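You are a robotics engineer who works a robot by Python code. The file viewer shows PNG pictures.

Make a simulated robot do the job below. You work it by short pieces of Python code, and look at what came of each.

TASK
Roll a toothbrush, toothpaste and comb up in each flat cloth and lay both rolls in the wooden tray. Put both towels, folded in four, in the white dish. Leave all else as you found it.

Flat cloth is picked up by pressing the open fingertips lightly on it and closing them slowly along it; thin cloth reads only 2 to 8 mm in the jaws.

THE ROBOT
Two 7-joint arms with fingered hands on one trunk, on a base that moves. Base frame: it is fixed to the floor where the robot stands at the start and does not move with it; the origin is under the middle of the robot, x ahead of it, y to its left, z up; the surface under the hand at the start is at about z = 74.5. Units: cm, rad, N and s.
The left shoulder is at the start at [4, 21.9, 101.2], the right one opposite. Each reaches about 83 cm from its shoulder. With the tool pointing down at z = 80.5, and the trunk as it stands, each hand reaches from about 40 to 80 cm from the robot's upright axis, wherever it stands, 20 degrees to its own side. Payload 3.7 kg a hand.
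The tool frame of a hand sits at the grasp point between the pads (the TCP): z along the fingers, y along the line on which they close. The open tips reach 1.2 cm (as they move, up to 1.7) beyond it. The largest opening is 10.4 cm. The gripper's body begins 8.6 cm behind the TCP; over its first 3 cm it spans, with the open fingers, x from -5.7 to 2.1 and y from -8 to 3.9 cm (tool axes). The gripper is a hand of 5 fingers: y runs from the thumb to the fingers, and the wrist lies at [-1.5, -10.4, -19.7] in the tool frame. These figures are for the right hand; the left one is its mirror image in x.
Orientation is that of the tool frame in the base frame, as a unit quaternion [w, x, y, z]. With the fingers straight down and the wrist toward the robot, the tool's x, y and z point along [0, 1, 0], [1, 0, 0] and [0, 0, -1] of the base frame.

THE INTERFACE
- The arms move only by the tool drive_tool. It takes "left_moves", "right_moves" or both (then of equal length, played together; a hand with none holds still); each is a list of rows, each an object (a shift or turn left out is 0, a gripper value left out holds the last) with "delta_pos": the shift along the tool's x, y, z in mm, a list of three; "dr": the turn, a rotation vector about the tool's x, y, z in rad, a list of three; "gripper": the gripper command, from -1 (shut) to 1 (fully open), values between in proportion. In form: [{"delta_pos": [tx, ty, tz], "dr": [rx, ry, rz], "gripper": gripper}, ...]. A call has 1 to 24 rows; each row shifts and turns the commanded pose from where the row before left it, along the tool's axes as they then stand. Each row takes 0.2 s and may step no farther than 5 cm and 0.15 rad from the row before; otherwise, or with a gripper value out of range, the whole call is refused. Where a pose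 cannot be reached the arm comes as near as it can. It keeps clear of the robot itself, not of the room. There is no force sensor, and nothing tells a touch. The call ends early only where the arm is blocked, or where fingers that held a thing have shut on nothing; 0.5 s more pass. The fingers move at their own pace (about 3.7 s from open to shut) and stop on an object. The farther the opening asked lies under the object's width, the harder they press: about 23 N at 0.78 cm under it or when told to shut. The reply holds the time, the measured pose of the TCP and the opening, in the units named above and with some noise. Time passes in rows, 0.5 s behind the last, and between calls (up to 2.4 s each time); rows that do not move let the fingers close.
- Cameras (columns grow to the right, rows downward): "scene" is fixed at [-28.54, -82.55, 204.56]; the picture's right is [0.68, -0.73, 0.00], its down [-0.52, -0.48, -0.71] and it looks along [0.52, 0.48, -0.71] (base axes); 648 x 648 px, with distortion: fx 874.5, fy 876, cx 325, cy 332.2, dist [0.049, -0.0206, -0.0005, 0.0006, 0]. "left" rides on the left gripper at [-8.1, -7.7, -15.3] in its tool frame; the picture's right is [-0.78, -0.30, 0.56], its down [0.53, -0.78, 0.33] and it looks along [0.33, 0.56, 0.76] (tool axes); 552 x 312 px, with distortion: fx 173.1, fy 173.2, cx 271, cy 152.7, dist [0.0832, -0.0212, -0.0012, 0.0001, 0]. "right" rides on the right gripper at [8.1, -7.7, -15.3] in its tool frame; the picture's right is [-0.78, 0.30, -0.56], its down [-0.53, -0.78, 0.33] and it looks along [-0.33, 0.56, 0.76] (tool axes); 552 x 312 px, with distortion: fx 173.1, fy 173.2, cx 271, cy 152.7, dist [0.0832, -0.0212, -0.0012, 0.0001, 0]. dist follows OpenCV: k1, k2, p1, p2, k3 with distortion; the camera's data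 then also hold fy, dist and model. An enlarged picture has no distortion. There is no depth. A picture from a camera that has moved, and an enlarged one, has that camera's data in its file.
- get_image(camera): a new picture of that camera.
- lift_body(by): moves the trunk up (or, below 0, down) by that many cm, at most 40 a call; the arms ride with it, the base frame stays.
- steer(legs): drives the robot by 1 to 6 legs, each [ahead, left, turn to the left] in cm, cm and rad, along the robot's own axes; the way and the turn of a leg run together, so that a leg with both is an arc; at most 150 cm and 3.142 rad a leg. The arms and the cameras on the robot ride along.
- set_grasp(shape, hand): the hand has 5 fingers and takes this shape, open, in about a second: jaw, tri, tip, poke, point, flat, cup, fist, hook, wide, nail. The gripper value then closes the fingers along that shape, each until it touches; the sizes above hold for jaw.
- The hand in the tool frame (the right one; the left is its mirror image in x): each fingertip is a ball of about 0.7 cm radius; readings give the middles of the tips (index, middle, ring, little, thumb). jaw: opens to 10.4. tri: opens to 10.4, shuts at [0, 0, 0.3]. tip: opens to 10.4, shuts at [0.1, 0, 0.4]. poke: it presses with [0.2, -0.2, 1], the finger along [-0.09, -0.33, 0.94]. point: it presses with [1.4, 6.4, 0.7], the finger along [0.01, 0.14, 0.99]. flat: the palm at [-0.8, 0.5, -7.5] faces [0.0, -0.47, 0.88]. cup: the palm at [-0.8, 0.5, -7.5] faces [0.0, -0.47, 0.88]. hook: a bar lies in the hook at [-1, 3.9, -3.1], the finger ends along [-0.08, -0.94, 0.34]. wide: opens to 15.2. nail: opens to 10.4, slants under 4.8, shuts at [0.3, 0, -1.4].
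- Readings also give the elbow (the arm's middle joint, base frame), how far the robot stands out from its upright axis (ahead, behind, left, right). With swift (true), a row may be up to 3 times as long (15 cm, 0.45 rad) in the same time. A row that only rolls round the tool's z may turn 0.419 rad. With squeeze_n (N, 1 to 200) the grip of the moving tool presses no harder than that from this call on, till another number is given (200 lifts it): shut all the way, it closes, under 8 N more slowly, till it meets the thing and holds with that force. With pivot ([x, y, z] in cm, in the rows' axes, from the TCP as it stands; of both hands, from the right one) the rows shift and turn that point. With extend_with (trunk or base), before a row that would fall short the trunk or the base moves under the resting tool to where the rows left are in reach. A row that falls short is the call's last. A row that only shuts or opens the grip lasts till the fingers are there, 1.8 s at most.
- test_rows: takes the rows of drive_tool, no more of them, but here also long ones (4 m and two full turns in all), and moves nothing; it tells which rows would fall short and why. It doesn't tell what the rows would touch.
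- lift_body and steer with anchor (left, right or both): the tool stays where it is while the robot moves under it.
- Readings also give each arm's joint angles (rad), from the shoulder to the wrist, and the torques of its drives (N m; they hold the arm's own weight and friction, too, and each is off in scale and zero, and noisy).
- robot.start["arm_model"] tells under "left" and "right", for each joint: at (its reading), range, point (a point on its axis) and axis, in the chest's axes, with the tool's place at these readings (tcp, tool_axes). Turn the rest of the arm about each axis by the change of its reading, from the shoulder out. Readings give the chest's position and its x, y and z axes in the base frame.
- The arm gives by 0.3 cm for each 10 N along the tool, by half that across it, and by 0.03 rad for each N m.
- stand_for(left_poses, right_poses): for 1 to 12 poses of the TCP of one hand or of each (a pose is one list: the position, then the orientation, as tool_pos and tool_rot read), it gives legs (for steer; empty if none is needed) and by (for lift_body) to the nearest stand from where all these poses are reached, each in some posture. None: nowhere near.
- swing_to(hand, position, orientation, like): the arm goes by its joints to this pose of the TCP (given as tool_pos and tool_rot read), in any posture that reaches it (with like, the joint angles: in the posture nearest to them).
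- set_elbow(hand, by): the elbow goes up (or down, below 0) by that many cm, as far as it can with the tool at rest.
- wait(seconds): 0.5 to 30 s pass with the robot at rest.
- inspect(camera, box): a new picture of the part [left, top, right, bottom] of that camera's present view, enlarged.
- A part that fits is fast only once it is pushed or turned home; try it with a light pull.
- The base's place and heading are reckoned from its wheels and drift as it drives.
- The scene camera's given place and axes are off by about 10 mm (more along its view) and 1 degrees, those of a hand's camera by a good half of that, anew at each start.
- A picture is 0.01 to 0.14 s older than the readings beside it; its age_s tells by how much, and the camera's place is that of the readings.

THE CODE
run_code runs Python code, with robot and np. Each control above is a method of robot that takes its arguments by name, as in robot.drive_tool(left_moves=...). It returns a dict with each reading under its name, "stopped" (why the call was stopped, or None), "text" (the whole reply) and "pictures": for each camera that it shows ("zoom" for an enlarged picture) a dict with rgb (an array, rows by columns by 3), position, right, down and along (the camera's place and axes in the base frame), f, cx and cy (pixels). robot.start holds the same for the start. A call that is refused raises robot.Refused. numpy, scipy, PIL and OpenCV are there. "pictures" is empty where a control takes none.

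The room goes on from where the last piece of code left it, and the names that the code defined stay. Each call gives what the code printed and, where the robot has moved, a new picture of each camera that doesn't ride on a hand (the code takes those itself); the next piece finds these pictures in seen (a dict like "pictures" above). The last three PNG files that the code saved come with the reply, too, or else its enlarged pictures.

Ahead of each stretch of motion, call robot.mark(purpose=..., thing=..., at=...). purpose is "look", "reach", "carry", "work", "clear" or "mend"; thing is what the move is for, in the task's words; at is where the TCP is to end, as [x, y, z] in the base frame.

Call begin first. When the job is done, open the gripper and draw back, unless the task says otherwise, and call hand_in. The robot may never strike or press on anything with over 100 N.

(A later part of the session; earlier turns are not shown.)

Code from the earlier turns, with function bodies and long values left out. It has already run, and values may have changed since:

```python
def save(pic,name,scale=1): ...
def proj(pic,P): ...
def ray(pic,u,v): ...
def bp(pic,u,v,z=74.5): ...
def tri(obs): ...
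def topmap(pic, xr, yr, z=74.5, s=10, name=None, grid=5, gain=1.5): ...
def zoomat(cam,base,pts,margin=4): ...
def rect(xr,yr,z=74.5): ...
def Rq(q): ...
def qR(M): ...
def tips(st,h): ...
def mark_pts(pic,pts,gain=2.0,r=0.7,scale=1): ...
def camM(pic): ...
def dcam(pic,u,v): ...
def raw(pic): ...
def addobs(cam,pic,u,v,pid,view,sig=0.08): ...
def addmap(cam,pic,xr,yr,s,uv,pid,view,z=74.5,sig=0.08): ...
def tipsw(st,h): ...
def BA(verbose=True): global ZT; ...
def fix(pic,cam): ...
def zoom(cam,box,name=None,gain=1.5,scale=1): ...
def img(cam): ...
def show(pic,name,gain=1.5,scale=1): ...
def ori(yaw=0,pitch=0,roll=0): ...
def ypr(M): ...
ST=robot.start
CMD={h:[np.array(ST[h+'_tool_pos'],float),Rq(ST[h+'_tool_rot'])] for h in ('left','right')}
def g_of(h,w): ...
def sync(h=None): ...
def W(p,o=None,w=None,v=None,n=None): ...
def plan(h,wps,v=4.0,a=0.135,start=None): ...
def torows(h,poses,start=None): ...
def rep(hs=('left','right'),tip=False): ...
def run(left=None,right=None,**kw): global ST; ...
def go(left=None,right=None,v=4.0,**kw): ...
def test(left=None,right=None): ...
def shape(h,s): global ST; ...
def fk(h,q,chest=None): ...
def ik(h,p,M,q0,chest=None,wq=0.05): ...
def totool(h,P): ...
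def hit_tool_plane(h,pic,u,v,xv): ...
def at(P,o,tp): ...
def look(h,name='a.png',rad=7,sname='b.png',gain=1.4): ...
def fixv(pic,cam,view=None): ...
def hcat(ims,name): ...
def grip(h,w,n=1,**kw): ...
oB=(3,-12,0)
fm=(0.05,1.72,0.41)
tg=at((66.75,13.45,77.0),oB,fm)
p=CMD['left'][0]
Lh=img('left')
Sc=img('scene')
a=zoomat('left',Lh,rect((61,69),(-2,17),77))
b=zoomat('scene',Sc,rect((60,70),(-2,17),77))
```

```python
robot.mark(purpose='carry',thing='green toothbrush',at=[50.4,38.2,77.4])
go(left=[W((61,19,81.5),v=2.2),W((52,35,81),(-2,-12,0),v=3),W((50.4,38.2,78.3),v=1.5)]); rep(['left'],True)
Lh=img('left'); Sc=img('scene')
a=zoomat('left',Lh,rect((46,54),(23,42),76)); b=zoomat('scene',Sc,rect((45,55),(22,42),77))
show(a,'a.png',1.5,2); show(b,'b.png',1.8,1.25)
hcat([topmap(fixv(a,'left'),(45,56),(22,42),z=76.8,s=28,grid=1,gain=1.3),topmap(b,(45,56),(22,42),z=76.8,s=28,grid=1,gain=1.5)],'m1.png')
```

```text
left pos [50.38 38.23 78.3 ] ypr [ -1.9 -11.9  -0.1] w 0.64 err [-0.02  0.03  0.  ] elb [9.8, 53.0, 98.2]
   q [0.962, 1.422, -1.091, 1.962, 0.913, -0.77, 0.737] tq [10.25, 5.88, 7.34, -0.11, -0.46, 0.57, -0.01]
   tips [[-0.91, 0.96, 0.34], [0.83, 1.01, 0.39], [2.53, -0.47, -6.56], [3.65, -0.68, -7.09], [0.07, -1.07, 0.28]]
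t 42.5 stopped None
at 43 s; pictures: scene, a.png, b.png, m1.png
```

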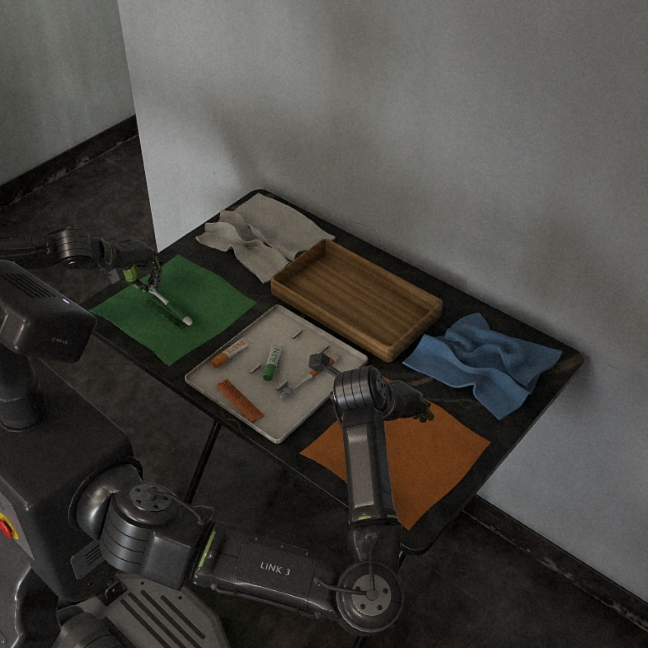

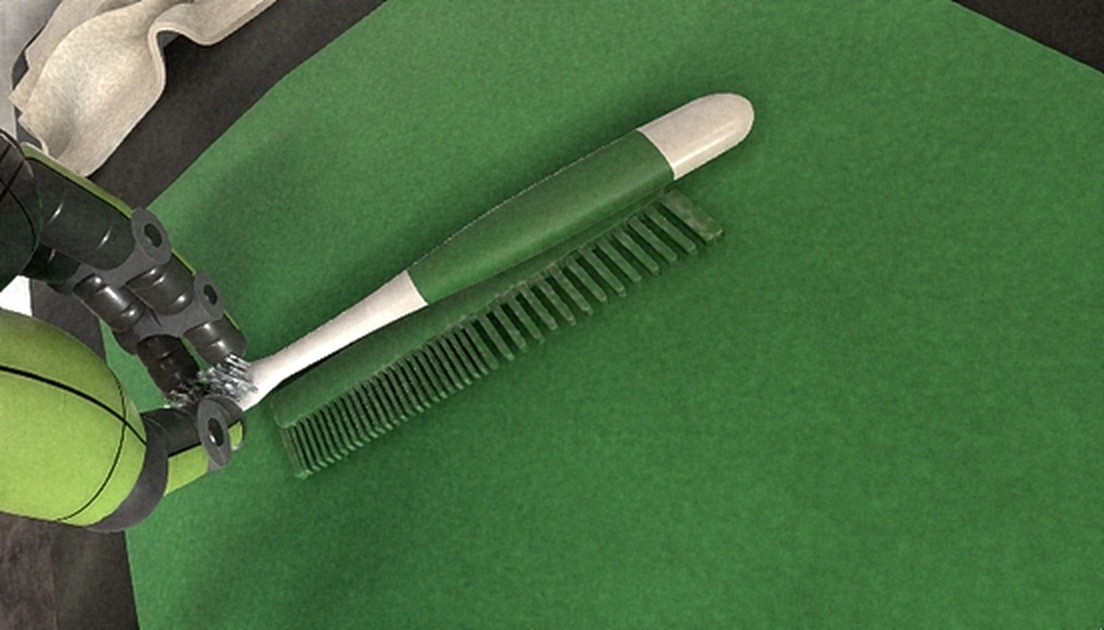

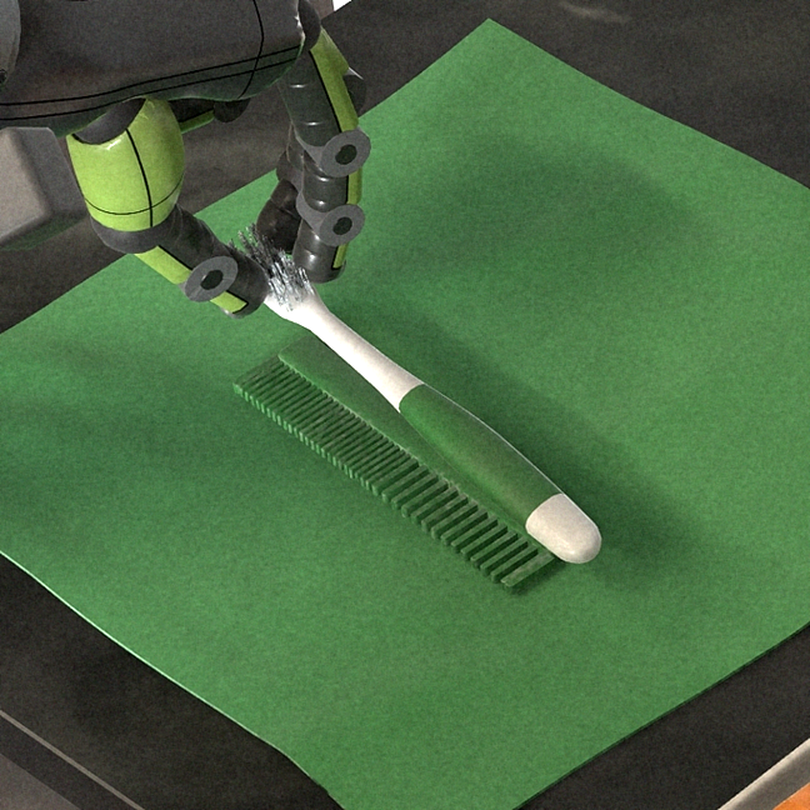

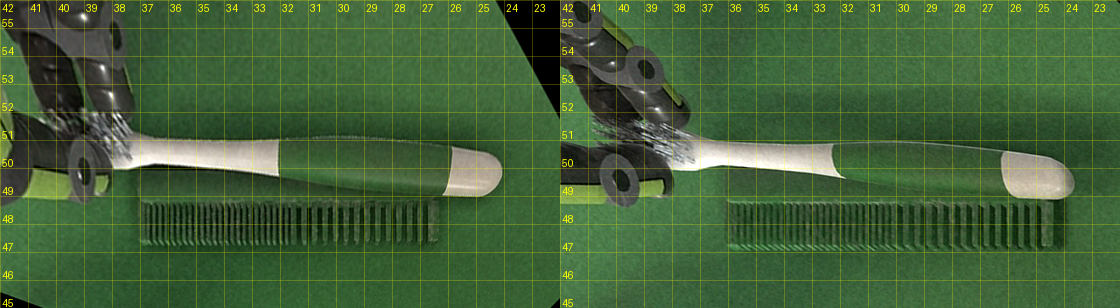

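```python
robot.mark(purpose='carry',thing='green toothbrush',at=[50.3,38.2,77.3])
go(left=[W((50.3,38.2,77.3),(0.8,-12,0),n=3)]); rep(['left'])
robot.mark(purpose='clear',thing='green toothbrush',at=[50.3,38.2,80])
grip('left',2.0,n=2)
robot.mark(purpose='reach',thing='green toothpaste',at=[54,4.4,80])
go(left=[W((50.3,38.2,79.5),v=1.1),W((52,25,84),(-25,-5,0),w=3.2),W((53.8,5.5,81),(-55,0,0),v=3.5)]); rep(['left'],True)
Lh=img('left'); Sc=img('scene')
a=zoomat('left',Lh,rect((46,60),(-2,10),76)); b=zoomat('scene',Sc,rect((45,55),(22,42),77))
show(b,'b.png',1.8,1.25)
topmap(fixv(a,'left'),(46,61),(-2,12),z=75.95,s=45,grid=1,gain=1.3,name='m1.png')
```

```text
left pos [50.29 38.22 77.3 ] ypr [  0.6 -11.8  -0.1] w 0.64 err [-0.01  0.02  0.  ] elb [10.02, 52.88, 97.8]
   q [0.937, 1.412, -1.096, 1.97, 0.834, -0.787, 0.829] tq [9.31, 6.1, 7.01, -0.33, -0.56, 0.67, 0.0]
t 43.5 stopped None
left pos [53.77  5.59 81.06] ypr [-55.2   0.   -0.1] w 3.12 err [-0.03  0.09  0.06] elb [30.9, 37.29, 94.11]
   q [1.286, 0.564, -1.166, 1.6, 1.335, -1.173, -0.005] tq [16.99, 0.95, 7.34, 0.75, 0.1, 0.76, -0.1]
   tips [[-0.91, 2.33, 0.49], [0.89, 2.33, 0.44], [2.51, -0.74, -5.54], [3.66, -0.85, -6.22], [0.01, -2.4, 0.33]]
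t 48.5 stopped None
at 49 s; pictures: scene, b.png, m1.png
```

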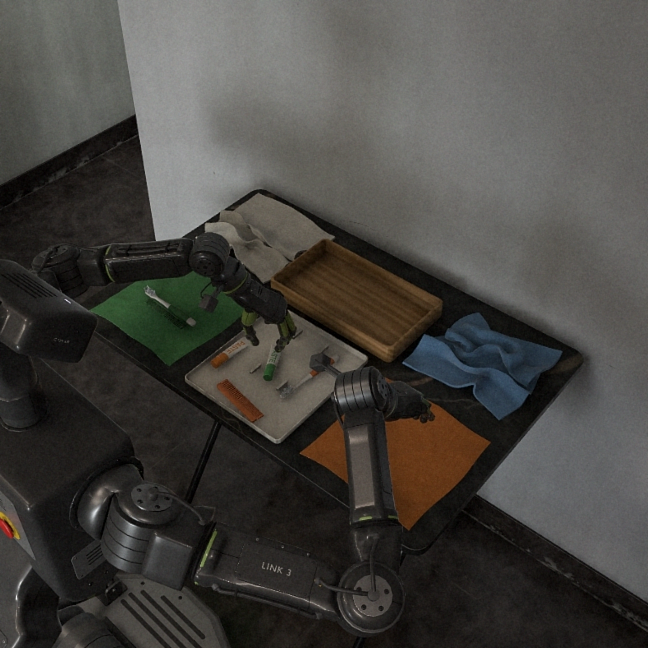

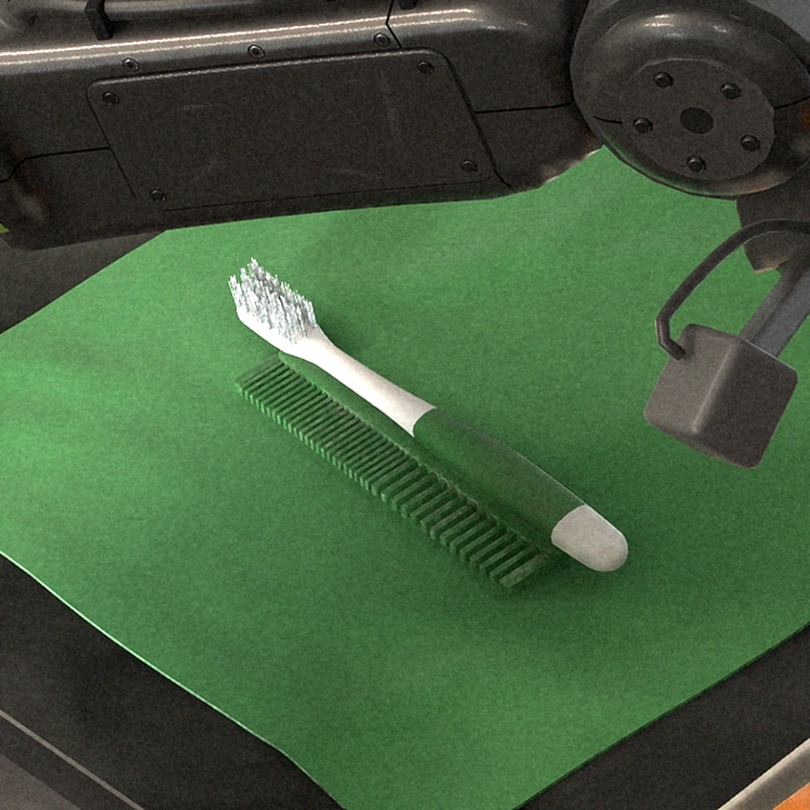

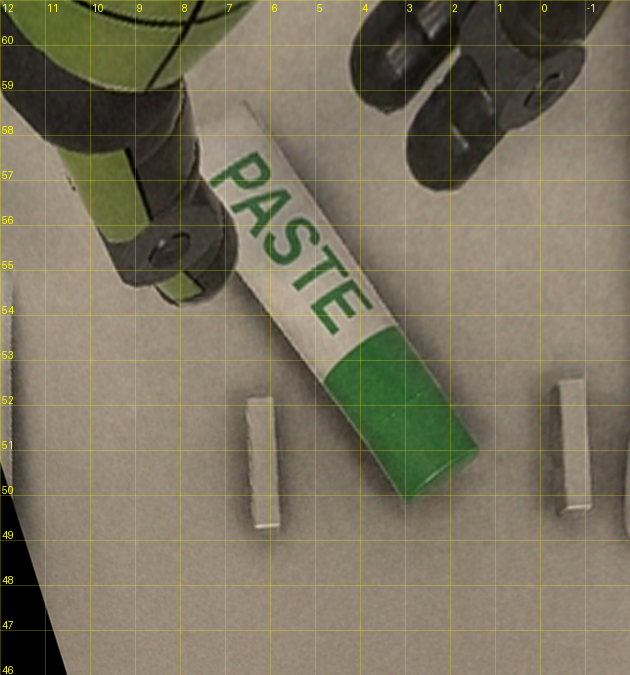

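```python
robot.mark(purpose='reach',thing='green toothpaste',at=[54.45,4.9,76.5])
go(left=[W((54.45,4.9,78.2),v=1.5),W((54.45,4.9,76.5),v=0.7)]); rep(['left'])
grip('left',0,n=2,squeeze_n=8); rep(['left'],True)
robot.mark(purpose='carry',thing='green toothpaste',at=[48.6,33.6,77.2])
go(left=[W((54.45,5.2,79),v=0.9),W((53,11,82.5),(-45,0,0),v=3),W((49,29,82),(-5,0,0)),W((48.6,33.4,78.6),(0,0,0),v=2)]); rep(['left'],True)
Lh=img('left'); Sc=img('scene')
a=zoomat('left',Lh,rect((46,54),(23,42),76)); b=zoomat('scene',Sc,rect((45,55),(22,42),77))
show(a,'a.png',1.5,2); show(b,'b.png',1.8,1.25)
hcat([topmap(fixv(a,'left'),(45,56),(22,42),z=77.8,s=28,grid=1,gain=1.3),topmap(b,(45,56),(22,42),z=77.8,s=28,grid=1,gain=1.5)],'m1.png')
```

```text
left pos [54.44  4.98 76.59] ypr [-55.2   0.   -0.1] w 3.12 err [-0.01  0.08  0.09] elb [30.7, 36.49, 91.99]
   q [1.211, 0.538, -1.192, 1.55, 1.281, -1.098, -0.04] tq [17.33, 1.21, 6.8, 1.09, -0.09, 0.78, -0.01]
t 49.8 stopped None
left pos [54.44  4.99 76.63] ypr [-55.2   0.   -0.1] w 1.81 err [-0.01  0.09  0.13] elb [30.71, 36.6, 92.0]
   q [1.213, 0.538, -1.192, 1.552, 1.281, -1.098, -0.04] tq [17.42, 0.76, 6.63, 0.81, -0.04, 0.66, -0.02]
   tips [[-0.81, 1.45, 0.35], [0.89, 1.52, 0.45], [2.45, -0.6, -6.0], [3.64, -0.78, -6.66], [-0.03, -1.6, 0.22]]
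t 51.5 stopped None
STOPPED stopped in row 6 (left hand): the held thing left the tool; the commanded pose is now the measured one
t: 53.3
left_tool_pos: [53.56, 8.74, 81.85]
left_tool_rot: [0.001, 0.934, 0.357, 0.0]
left_grip_width: 0.0
left_shape: tri
left_fingertips: [[-0.86, 0.3, 0.42], [0.84, 0.38, 0.41], [2.54, -0.66, -5.57], [3.57, -0.79, -6.35], [0.0, -0.5, 0.31]]
left_joint angles: [1.288, 0.653, -1.159, 1.681, 1.293, -1.182, 0.119]
left_joint torques: [17.4, 0.54, 7.05, 0.12, -0.01, 0.62, -0.08]
left_elbow: [29.51, 
left pos [53.56  8.74 81.85] ypr [-48.2  -0.1  -0. ] w 0.0 err [0. 0. 0.] elb [29.51, 39.69, 94.69]
   q [1.288, 0.653, -1.159, 1.681, 1.293, -1.182, 0.119] tq [17.4, 0.54, 7.05, 0.12, -0.01, 0.62, -0.08]
   tips [[-0.86, 0.3, 0.42], [0.84, 0.38, 0.41], [2.54, -0.66, -5.57], [3.57, -0.79, -6.35], [0.0, -0.5, 0.31]]
t 53.3 stopped stopped in row 6 (left hand): the held thing left the tool; the commanded pose is now the measured one
Traceback (most recent call last):
  File "code33", line 8, in <module>
    a=zoomat('left',Lh,rect((46,54),(23,42),76)); b=zoomat('scene',Sc,rect((45,55),(22,42),77))
  File "code4", line 6, in zoomat
    return zoom(cam,b)
  File "code8", line 3, in zoom
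    def zoom(cam,box,name=None,gain=1.5,scale=1): return fix(_zoom(cam,box,name,gain,scale),cam)
                                                             ~~~~~^^^^^^^^^^^^^^^^^^^^^^^^^
  File "code3", line 3, in zoom
    p=robot.inspect(camera=cam,box=[int(b) for b in box])['pictures']['zoom']
      ~~~~~~~~~~~~~^^^^^^^^^^^^^^^^^^^^^^^^^^^^^^^^^^^^^^
Refused: 313 is not a number from 0 to 312
at 53 s; pictures: scene
```

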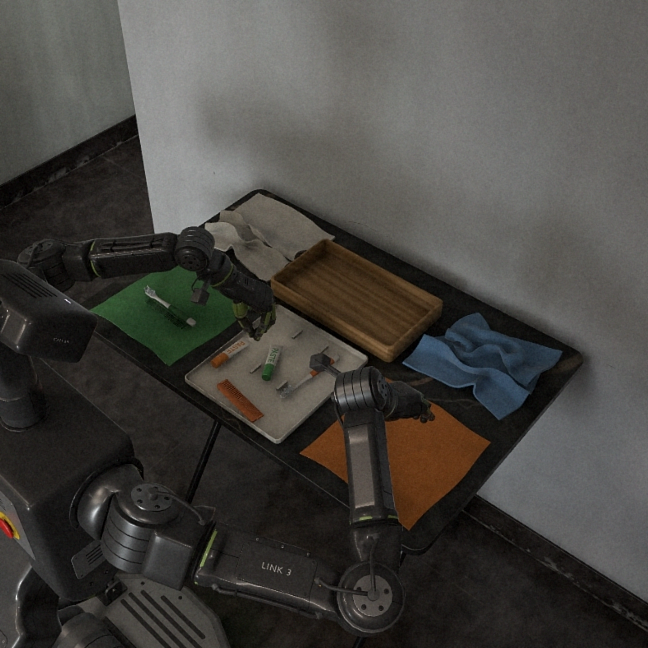

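```python
def zoomat(cam,base,pts,margin=4):
    uv=proj(base,pts); H,W_=base['rgb'].shape[:2]
    uv=uv[uv[:,0]>-999]
    if len(uv)==0: return base
    b=[np.clip(uv[:,0].min()-margin,0,W_-20),np.clip(uv[:,1].min()-margin,0,H-20),np.clip(uv[:,0].max()+margin,20,W_),np.clip(uv[:,1].max()+margin,20,H)]
    return zoom(cam,b)
Lh=img('left'); Sc=img('scene')
a=zoomat('left',Lh,rect((48,60),(0,10),76)); b=zoomat('scene',Sc,rect((48,60),(0,10),76))
show(a,'a.png',1.3,2); show(b,'b.png',1.5,1.25)
hcat([topmap(fixv(a,'left'),(47,61),(-2,11),z=75.9,s=42,grid=1,gain=1.3),topmap(b,(47,61),(-2,11),z=75.9,s=42,grid=1,gain=1.4)],'m1.png')
```

```text
at 53 s; pictures: a.png, b.png, m1.png
```

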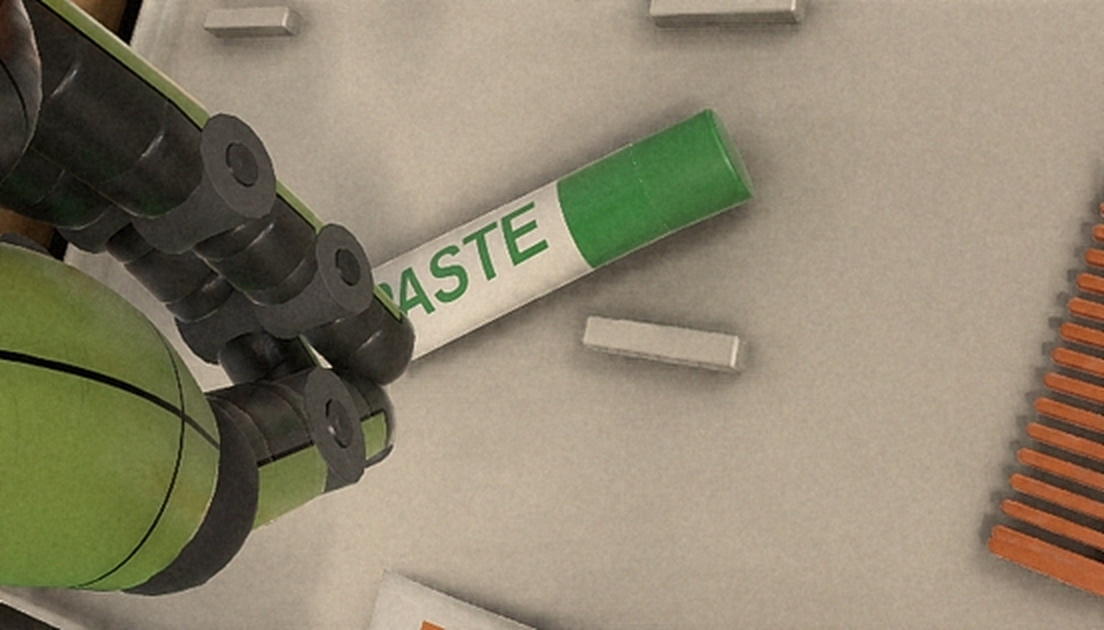

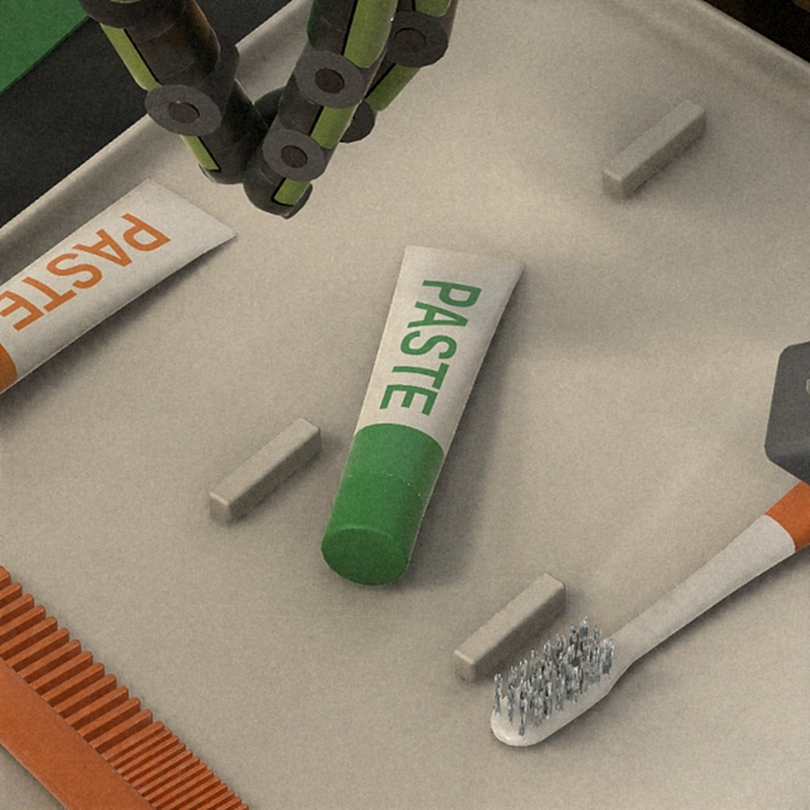

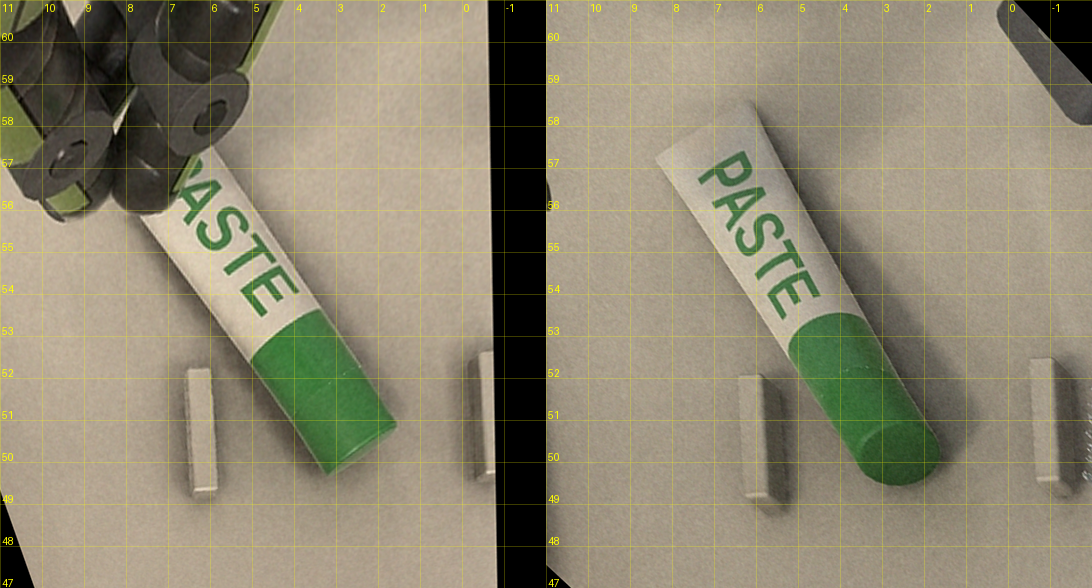

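```python
robot.mark(purpose='mend',thing='green toothpaste',at=[54.05,4.6,76.15])
go(left=[W((54.05,4.7,78.8),(-57,-2,0),w=2.7,n=5),W((54.05,4.6,76.15),v=0.8)]); rep(['left'],True); print(tips(ST,'left')[[0,1,4]])
a,b=look('left',rad=5)
```

```text
left pos [54.09  4.59 76.57] ypr [-57.1  -2.3   0.2] w 2.73 err [ 0.04 -0.01  0.42] elb [30.27, 36.91, 91.6]
   q [1.192, 0.552, -1.185, 1.573, 1.29, -1.058, -0.075] tq [14.29, 0.26, 4.09, 0.16, -0.02, 0.21, -0.14]
   tips [[-0.87, 2.13, 0.38], [0.84, 2.11, 0.44], [2.54, -0.79, -5.47], [3.63, -0.8, -6.2], [-0.02, -2.29, 0.36]]
t 55.4 stopped None
[[54.524  2.318 76.274]
 [55.951  3.261 76.218]
 [52.84   6.489 76.118]]
at 55 s; pictures: scene, a.png, b.png
```

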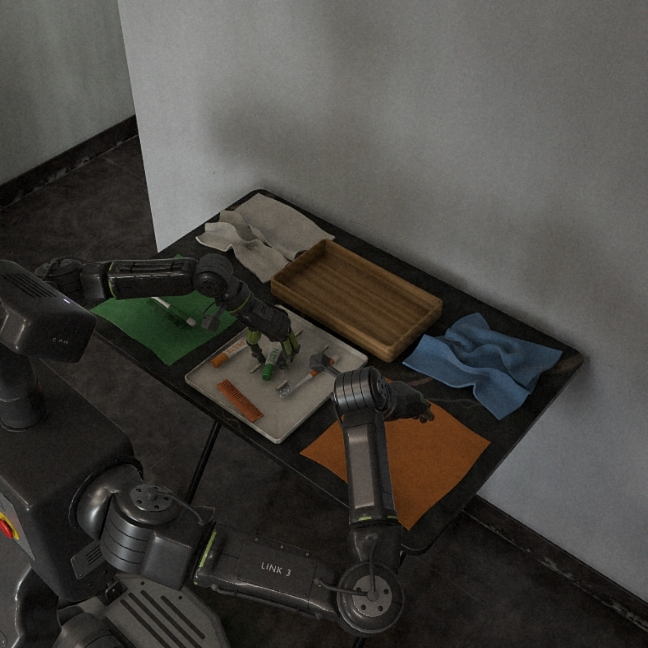

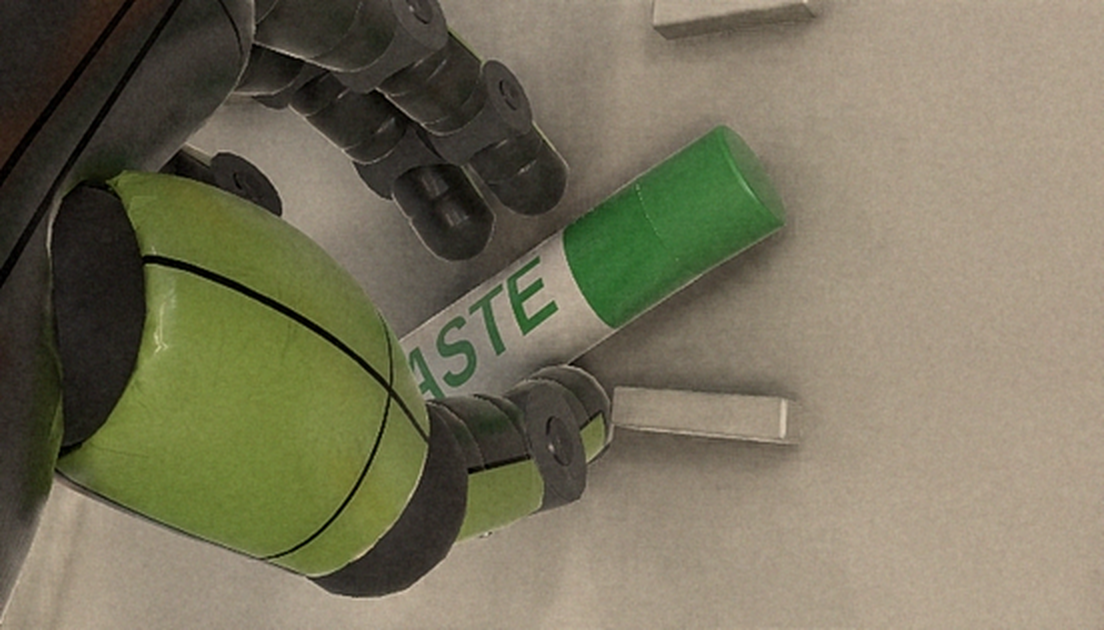

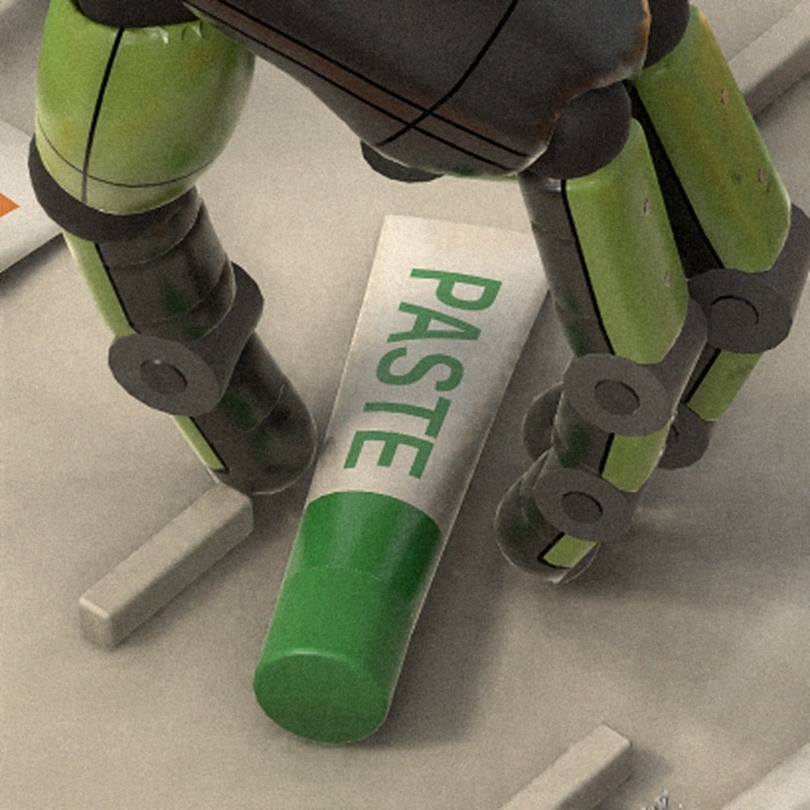

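```python
robot.mark(purpose='mend',thing='green toothpaste',at=[51.8,3.2,76.4])
go(left=[W((53.9,4.5,77.6),n=1),W((52.0,3.3,77.6),(-57,-1,0),n=2),W((51.85,3.2,76.4),n=2)]); rep(['left'],True); print(tips(ST,'left')[[0,1,4]])
grip('left',0,n=2,squeeze_n=8); rep(['left'],True)
robot.mark(purpose='carry',thing='green toothpaste',at=[48.6,30.5,77.6])
go(left=[W((51.85,3.3,79),v=0.7)]); rep(['left'],True)
a,b=look('left',rad=7)
```

```text
left pos [51.87  3.14 76.49] ypr [-57.   -0.9  -0. ] w 2.82 err [ 0.02 -0.06  0.09] elb [30.39, 36.7, 91.4]
   q [1.189, 0.543, -1.199, 1.653, 1.239, -1.091, 0.026] tq [15.77, 1.22, 6.23, 0.95, 0.06, 0.44, -0.06]
   tips [[-0.81, 2.08, 0.47], [0.84, 2.11, 0.44], [2.54, -0.79, -5.47], [3.63, -0.8, -6.2], [0.02, -2.13, 0.17]]
t 56.9 stopped None
[[52.327  0.948 76.055]
 [53.727  1.822 76.084]
 [50.729  4.935 76.285]]
left pos [51.81  3.24 76.54] ypr [-57.   -0.8  -0.1] w 1.22 err [-0.04  0.04  0.14] elb [30.39, 36.7, 91.4]
   q [1.19, 0.545, -1.199, 1.653, 1.241, -1.094, 0.026] tq [15.1, 0.68, 5.63, 0.47, -0.05, 0.54, -0.09]
   tips [[-0.89, 1.26, 0.44], [0.81, 1.43, 0.33], [2.49, -0.69, -6.2], [3.58, -0.71, -6.85], [-0.03, -1.71, 0.26]]
t 58.6 stopped None
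left pos [51.82  3.24 79.03] ypr [-57.1  -0.9  -0.1] w 1.24 err [-0.03 -0.06  0.03] elb [30.8, 36.89, 93.0]
   q [1.244, 0.55, -1.199, 1.665, 1.281, -1.124, 0.042] tq [16.86, 0.66, 6.94, 0.44, 0.02, 0.68, -0.06]
   tips [[-0.93, 1.18, 0.41], [0.88, 1.44, 0.42], [2.48, -0.33, -6.59], [3.75, -0.58, -7.1], [0.03, -1.57, 0.23]]
t 59.8 stopped None
at 60 s; pictures: scene, a.png, b.png
```

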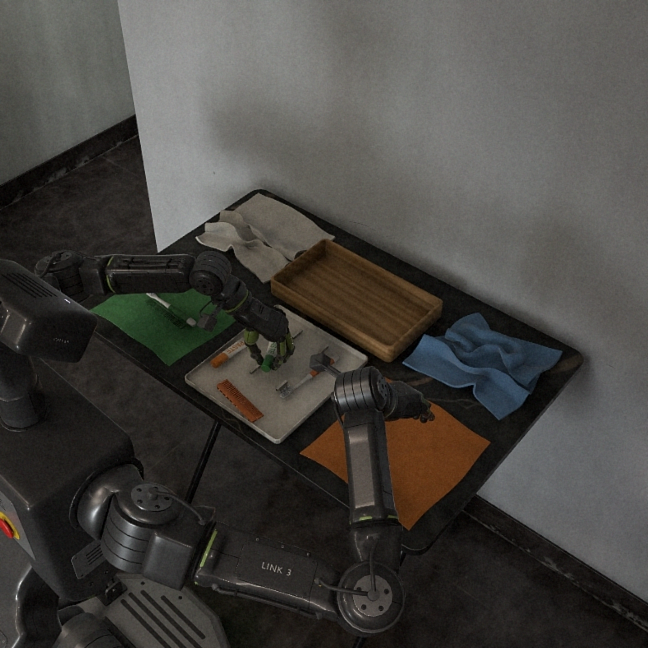

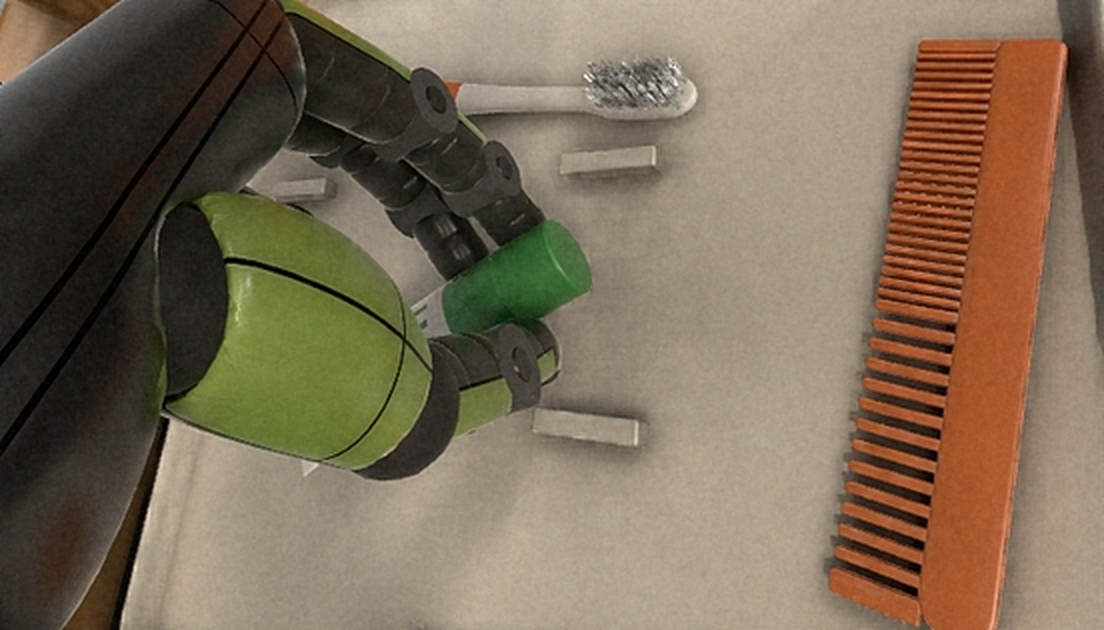

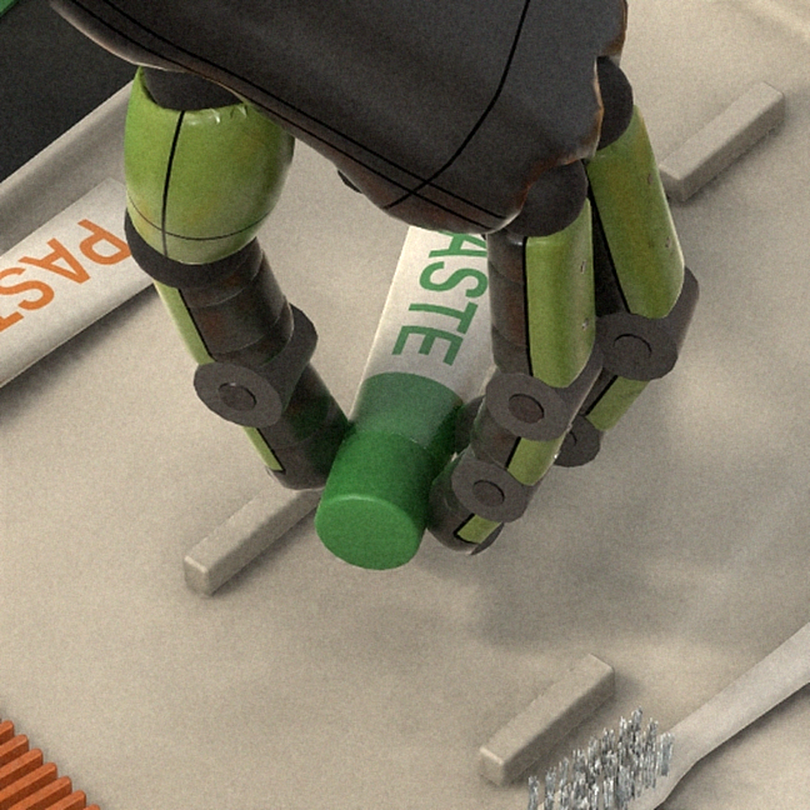

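```python
robot.mark(purpose='carry',thing='green toothpaste',at=[48.6,30.3,77.6])
go(left=[W((51.5,7,82.5),(-48,-3,0),v=2.5),W((48.9,26,82),(-5,-18,0),v=3.2),W((48.55,30.3,78.8),(0,-22,0),v=1.8)]); rep(['left'],True)
Lh=img('left'); Sc=img('scene')
a=zoomat('left',Lh,rect((46,54),(23,42),76)); b=zoomat('scene',Sc,rect((45,55),(22,42),77))
show(a,'a.png',1.5,2); show(b,'b.png',1.8,1.25)
hcat([topmap(fixv(a,'left'),(45,56),(22,42),z=77.8,s=28,grid=1,gain=1.3),topmap(b,(45,56),(22,42),z=77.8,s=28,grid=1,gain=1.5)],'m1.png')
```

```text
left pos [48.51 30.34 78.72] ypr [ -0.  -22.    0.2] w 1.25 err [-0.04  0.04 -0.08] elb [10.79, 52.5, 96.09]
   q [0.799, 1.354, -1.037, 2.243, 0.367, -0.927, 1.227] tq [9.12, 6.25, 6.41, 0.6, -0.91, 0.24, -0.01]
   tips [[-0.9, 1.18, 0.42], [0.78, 1.38, 0.43], [2.48, -0.33, -6.59], [3.75, -0.58, -7.1], [-0.11, -1.64, 0.32]]
t 63.1 stopped None
at 63 s; pictures: scene, a.png, b.png, m1.png
```

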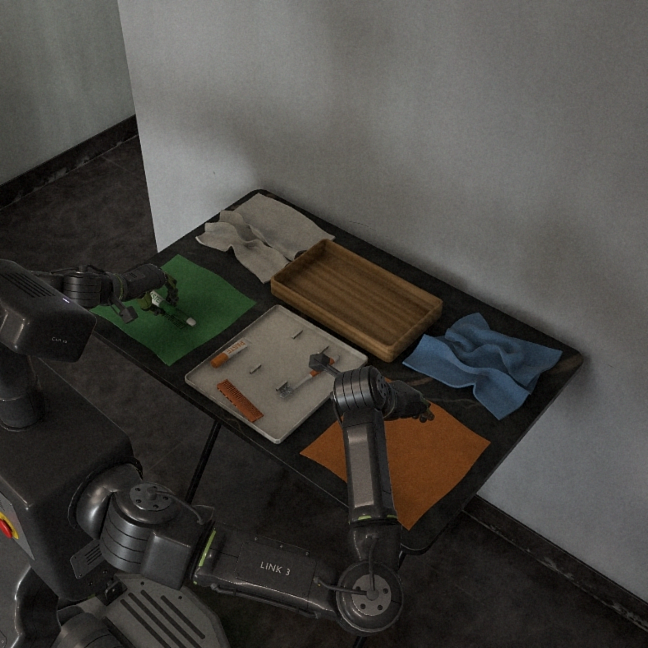

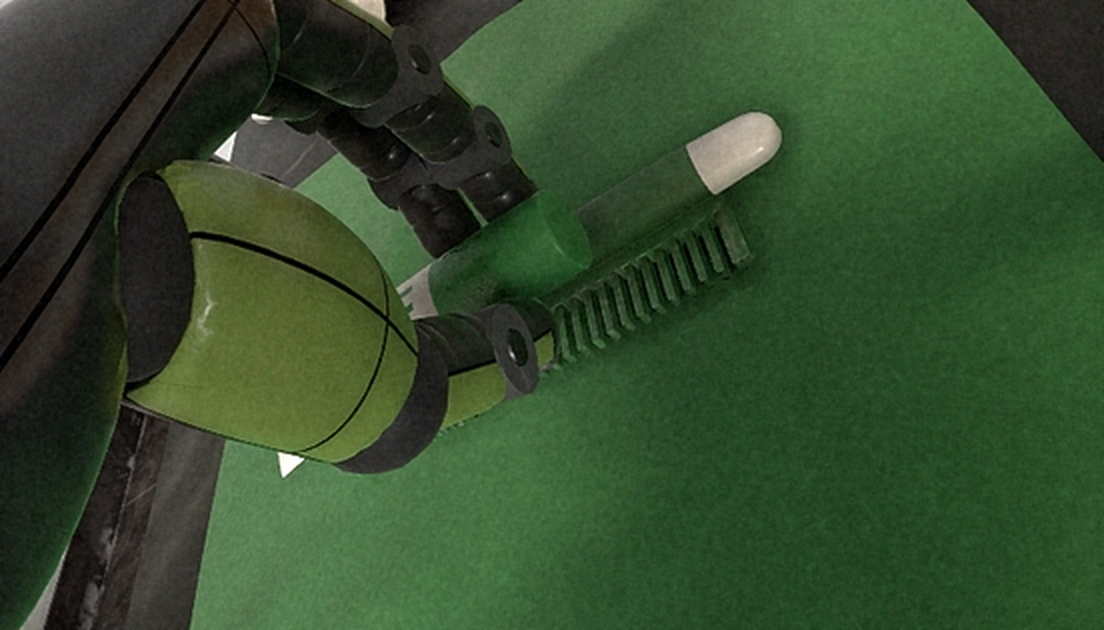

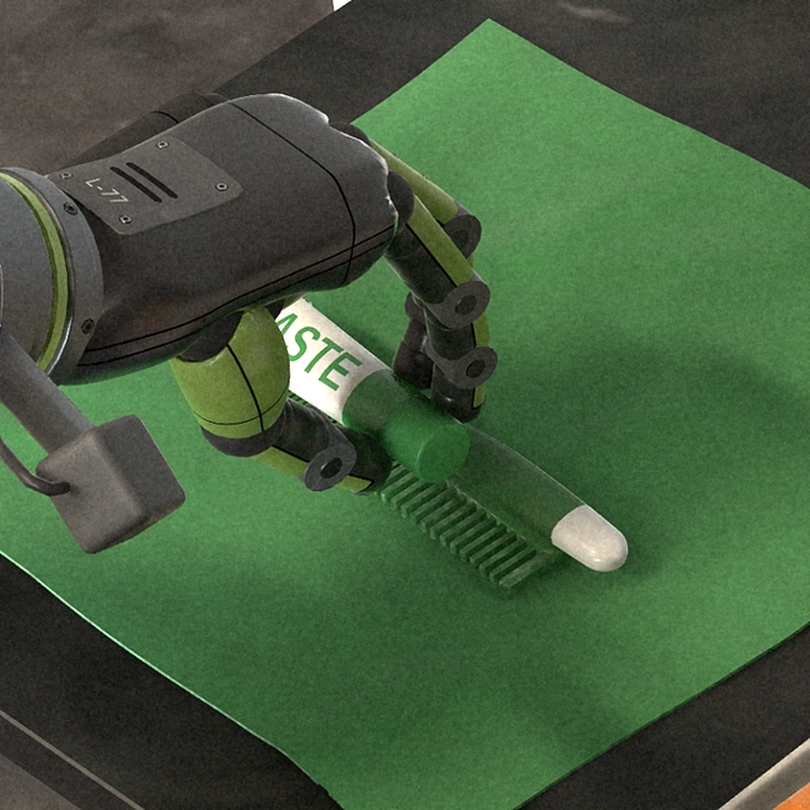

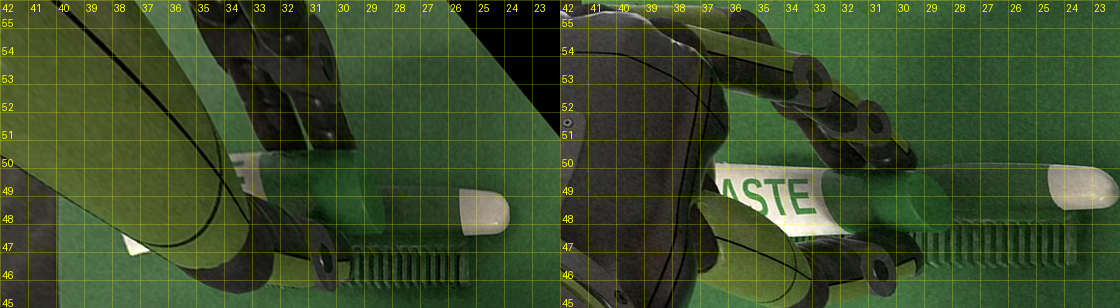

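```python
go(left=[W((48.7,30.3,77.6),n=3)]); rep(['left'])
robot.mark(purpose='clear',thing='green toothpaste',at=[46,36,84])
grip('left',2.8,n=2)
go(left=[W((48.5,30.3,80),v=1.2),W((45.5,38,84),(0,-5,0),v=3)],squeeze_n=200); rep(['left'],True)
Lh=img('left'); Sc=img('scene')
a=zoomat('left',Lh,rect((46,54),(23,42),76)); b=zoomat('scene',Sc,rect((45,55),(22,42),77))
show(a,'a.png',1.5,2); show(b,'b.png',1.8,1.25)
hcat([topmap(fixv(a,'left'),(45,56),(22,42),z=76,s=28,grid=1,gain=1.3),topmap(b,(45,56),(22,42),z=76,s=28,grid=1,gain=1.5)],'m1.png')
```

```text
left pos [48.69 30.32 77.53] ypr [ -0.  -22.    0.2] w 1.25 err [-0.01  0.02 -0.07] elb [10.99, 52.39, 95.6]
   q [0.773, 1.339, -1.047, 2.224, 0.323, -0.911, 1.246] tq [8.91, 6.28, 6.25, 0.49, -0.96, 0.37, -0.02]
t 64.2 stopped None
left pos [45.41 38.03 83.98] ypr [-0.1 -5.   0. ] w 2.68 err [-0.09  0.03 -0.02] elb [7.48, 53.49, 100.41]
   q [0.995, 1.513, -0.922, 2.091, 1.15, -1.042, 0.667] tq [8.68, 5.73, 7.1, -0.89, -0.57, 0.49, -0.05]
   tips [[-0.89, 2.11, 0.41], [0.8, 2.1, 0.46], [2.49, -0.72, -5.37], [3.7, -0.88, -6.18], [0.06, -2.23, 0.28]]
t 67.7 stopped None
at 68 s; pictures: scene, a.png, b.png, m1.png
```

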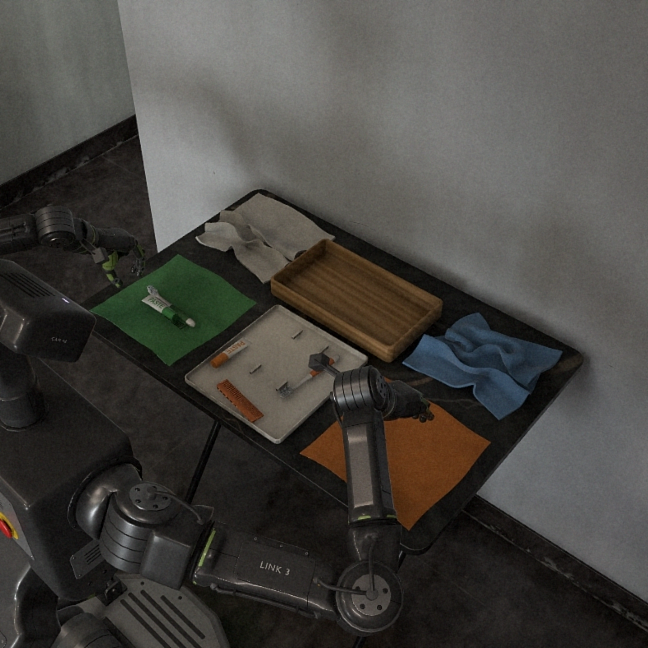

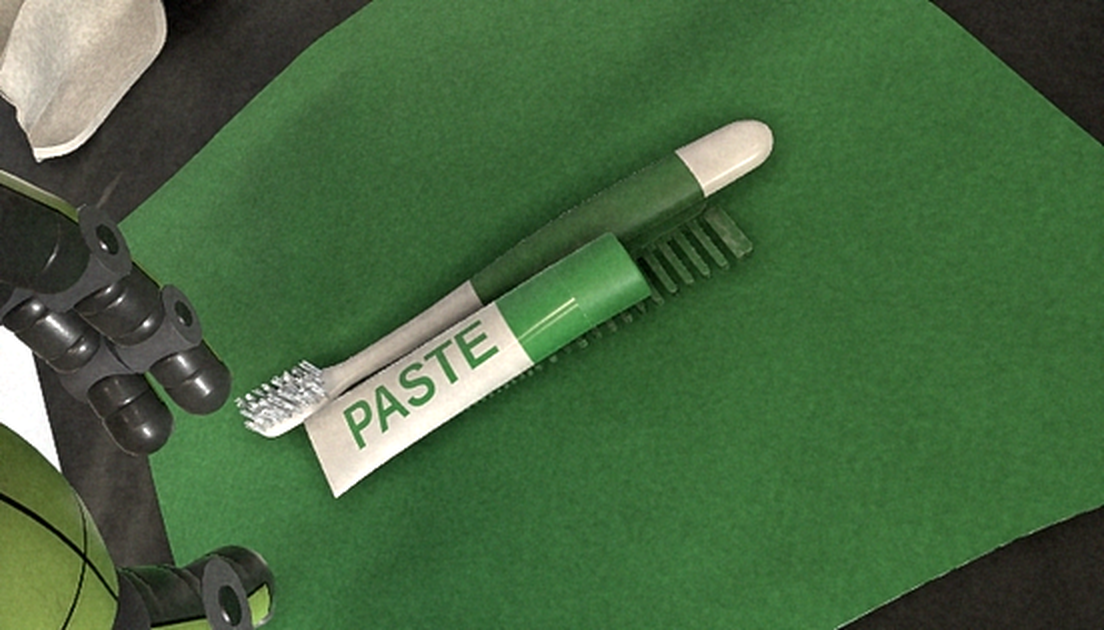

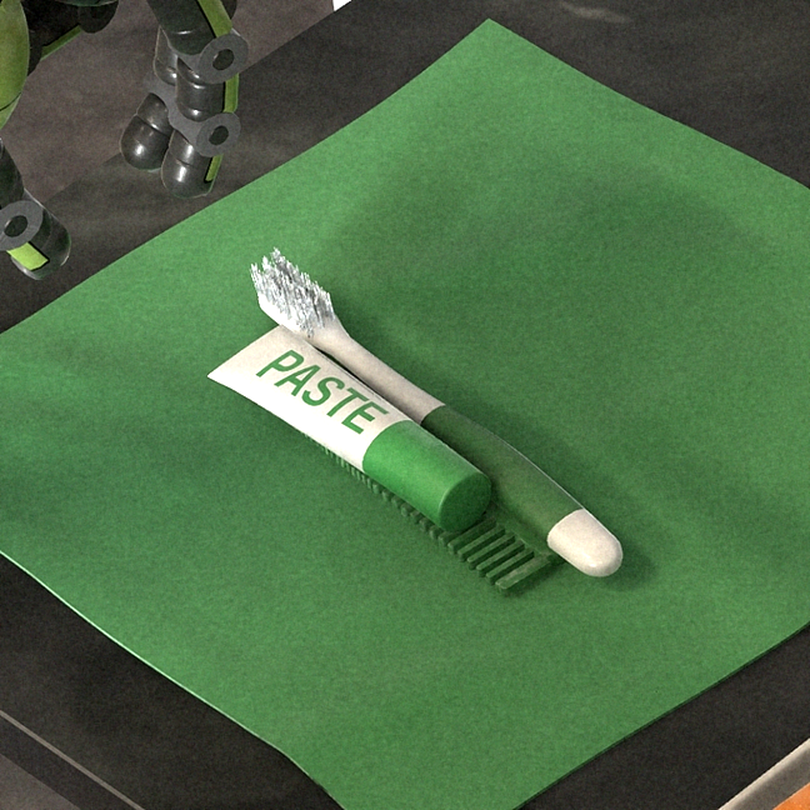

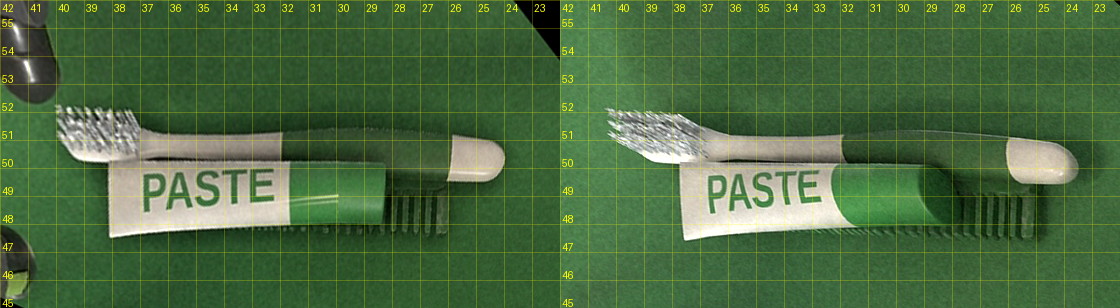

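```python
Sc=img('scene'); Rh=img('right'); Lh=img('left')
z1=zoom('scene',[0,330,470,648],'a.png',gain=3,scale=1.7)
show(Rh,'b.png',2.5,2); show(Lh,'c.png',2.5,2)
for uv in [(187,505),(200,470),(402,600)]: print(uv,bp(Sc,*uv,0),bp(Sc,*uv,20))
```

```text
(187, 505) [48.836 35.792  0.   ] [41.313 24.133 20.   ]
(200, 470) [59.024 41.981  0.   ] [50.5   29.714 20.   ]
(402, 600) [ 67.201 -24.969   0.   ] [ 57.872 -30.652  20.   ]
at 68 s; pictures: a.png, b.png, c.png
```

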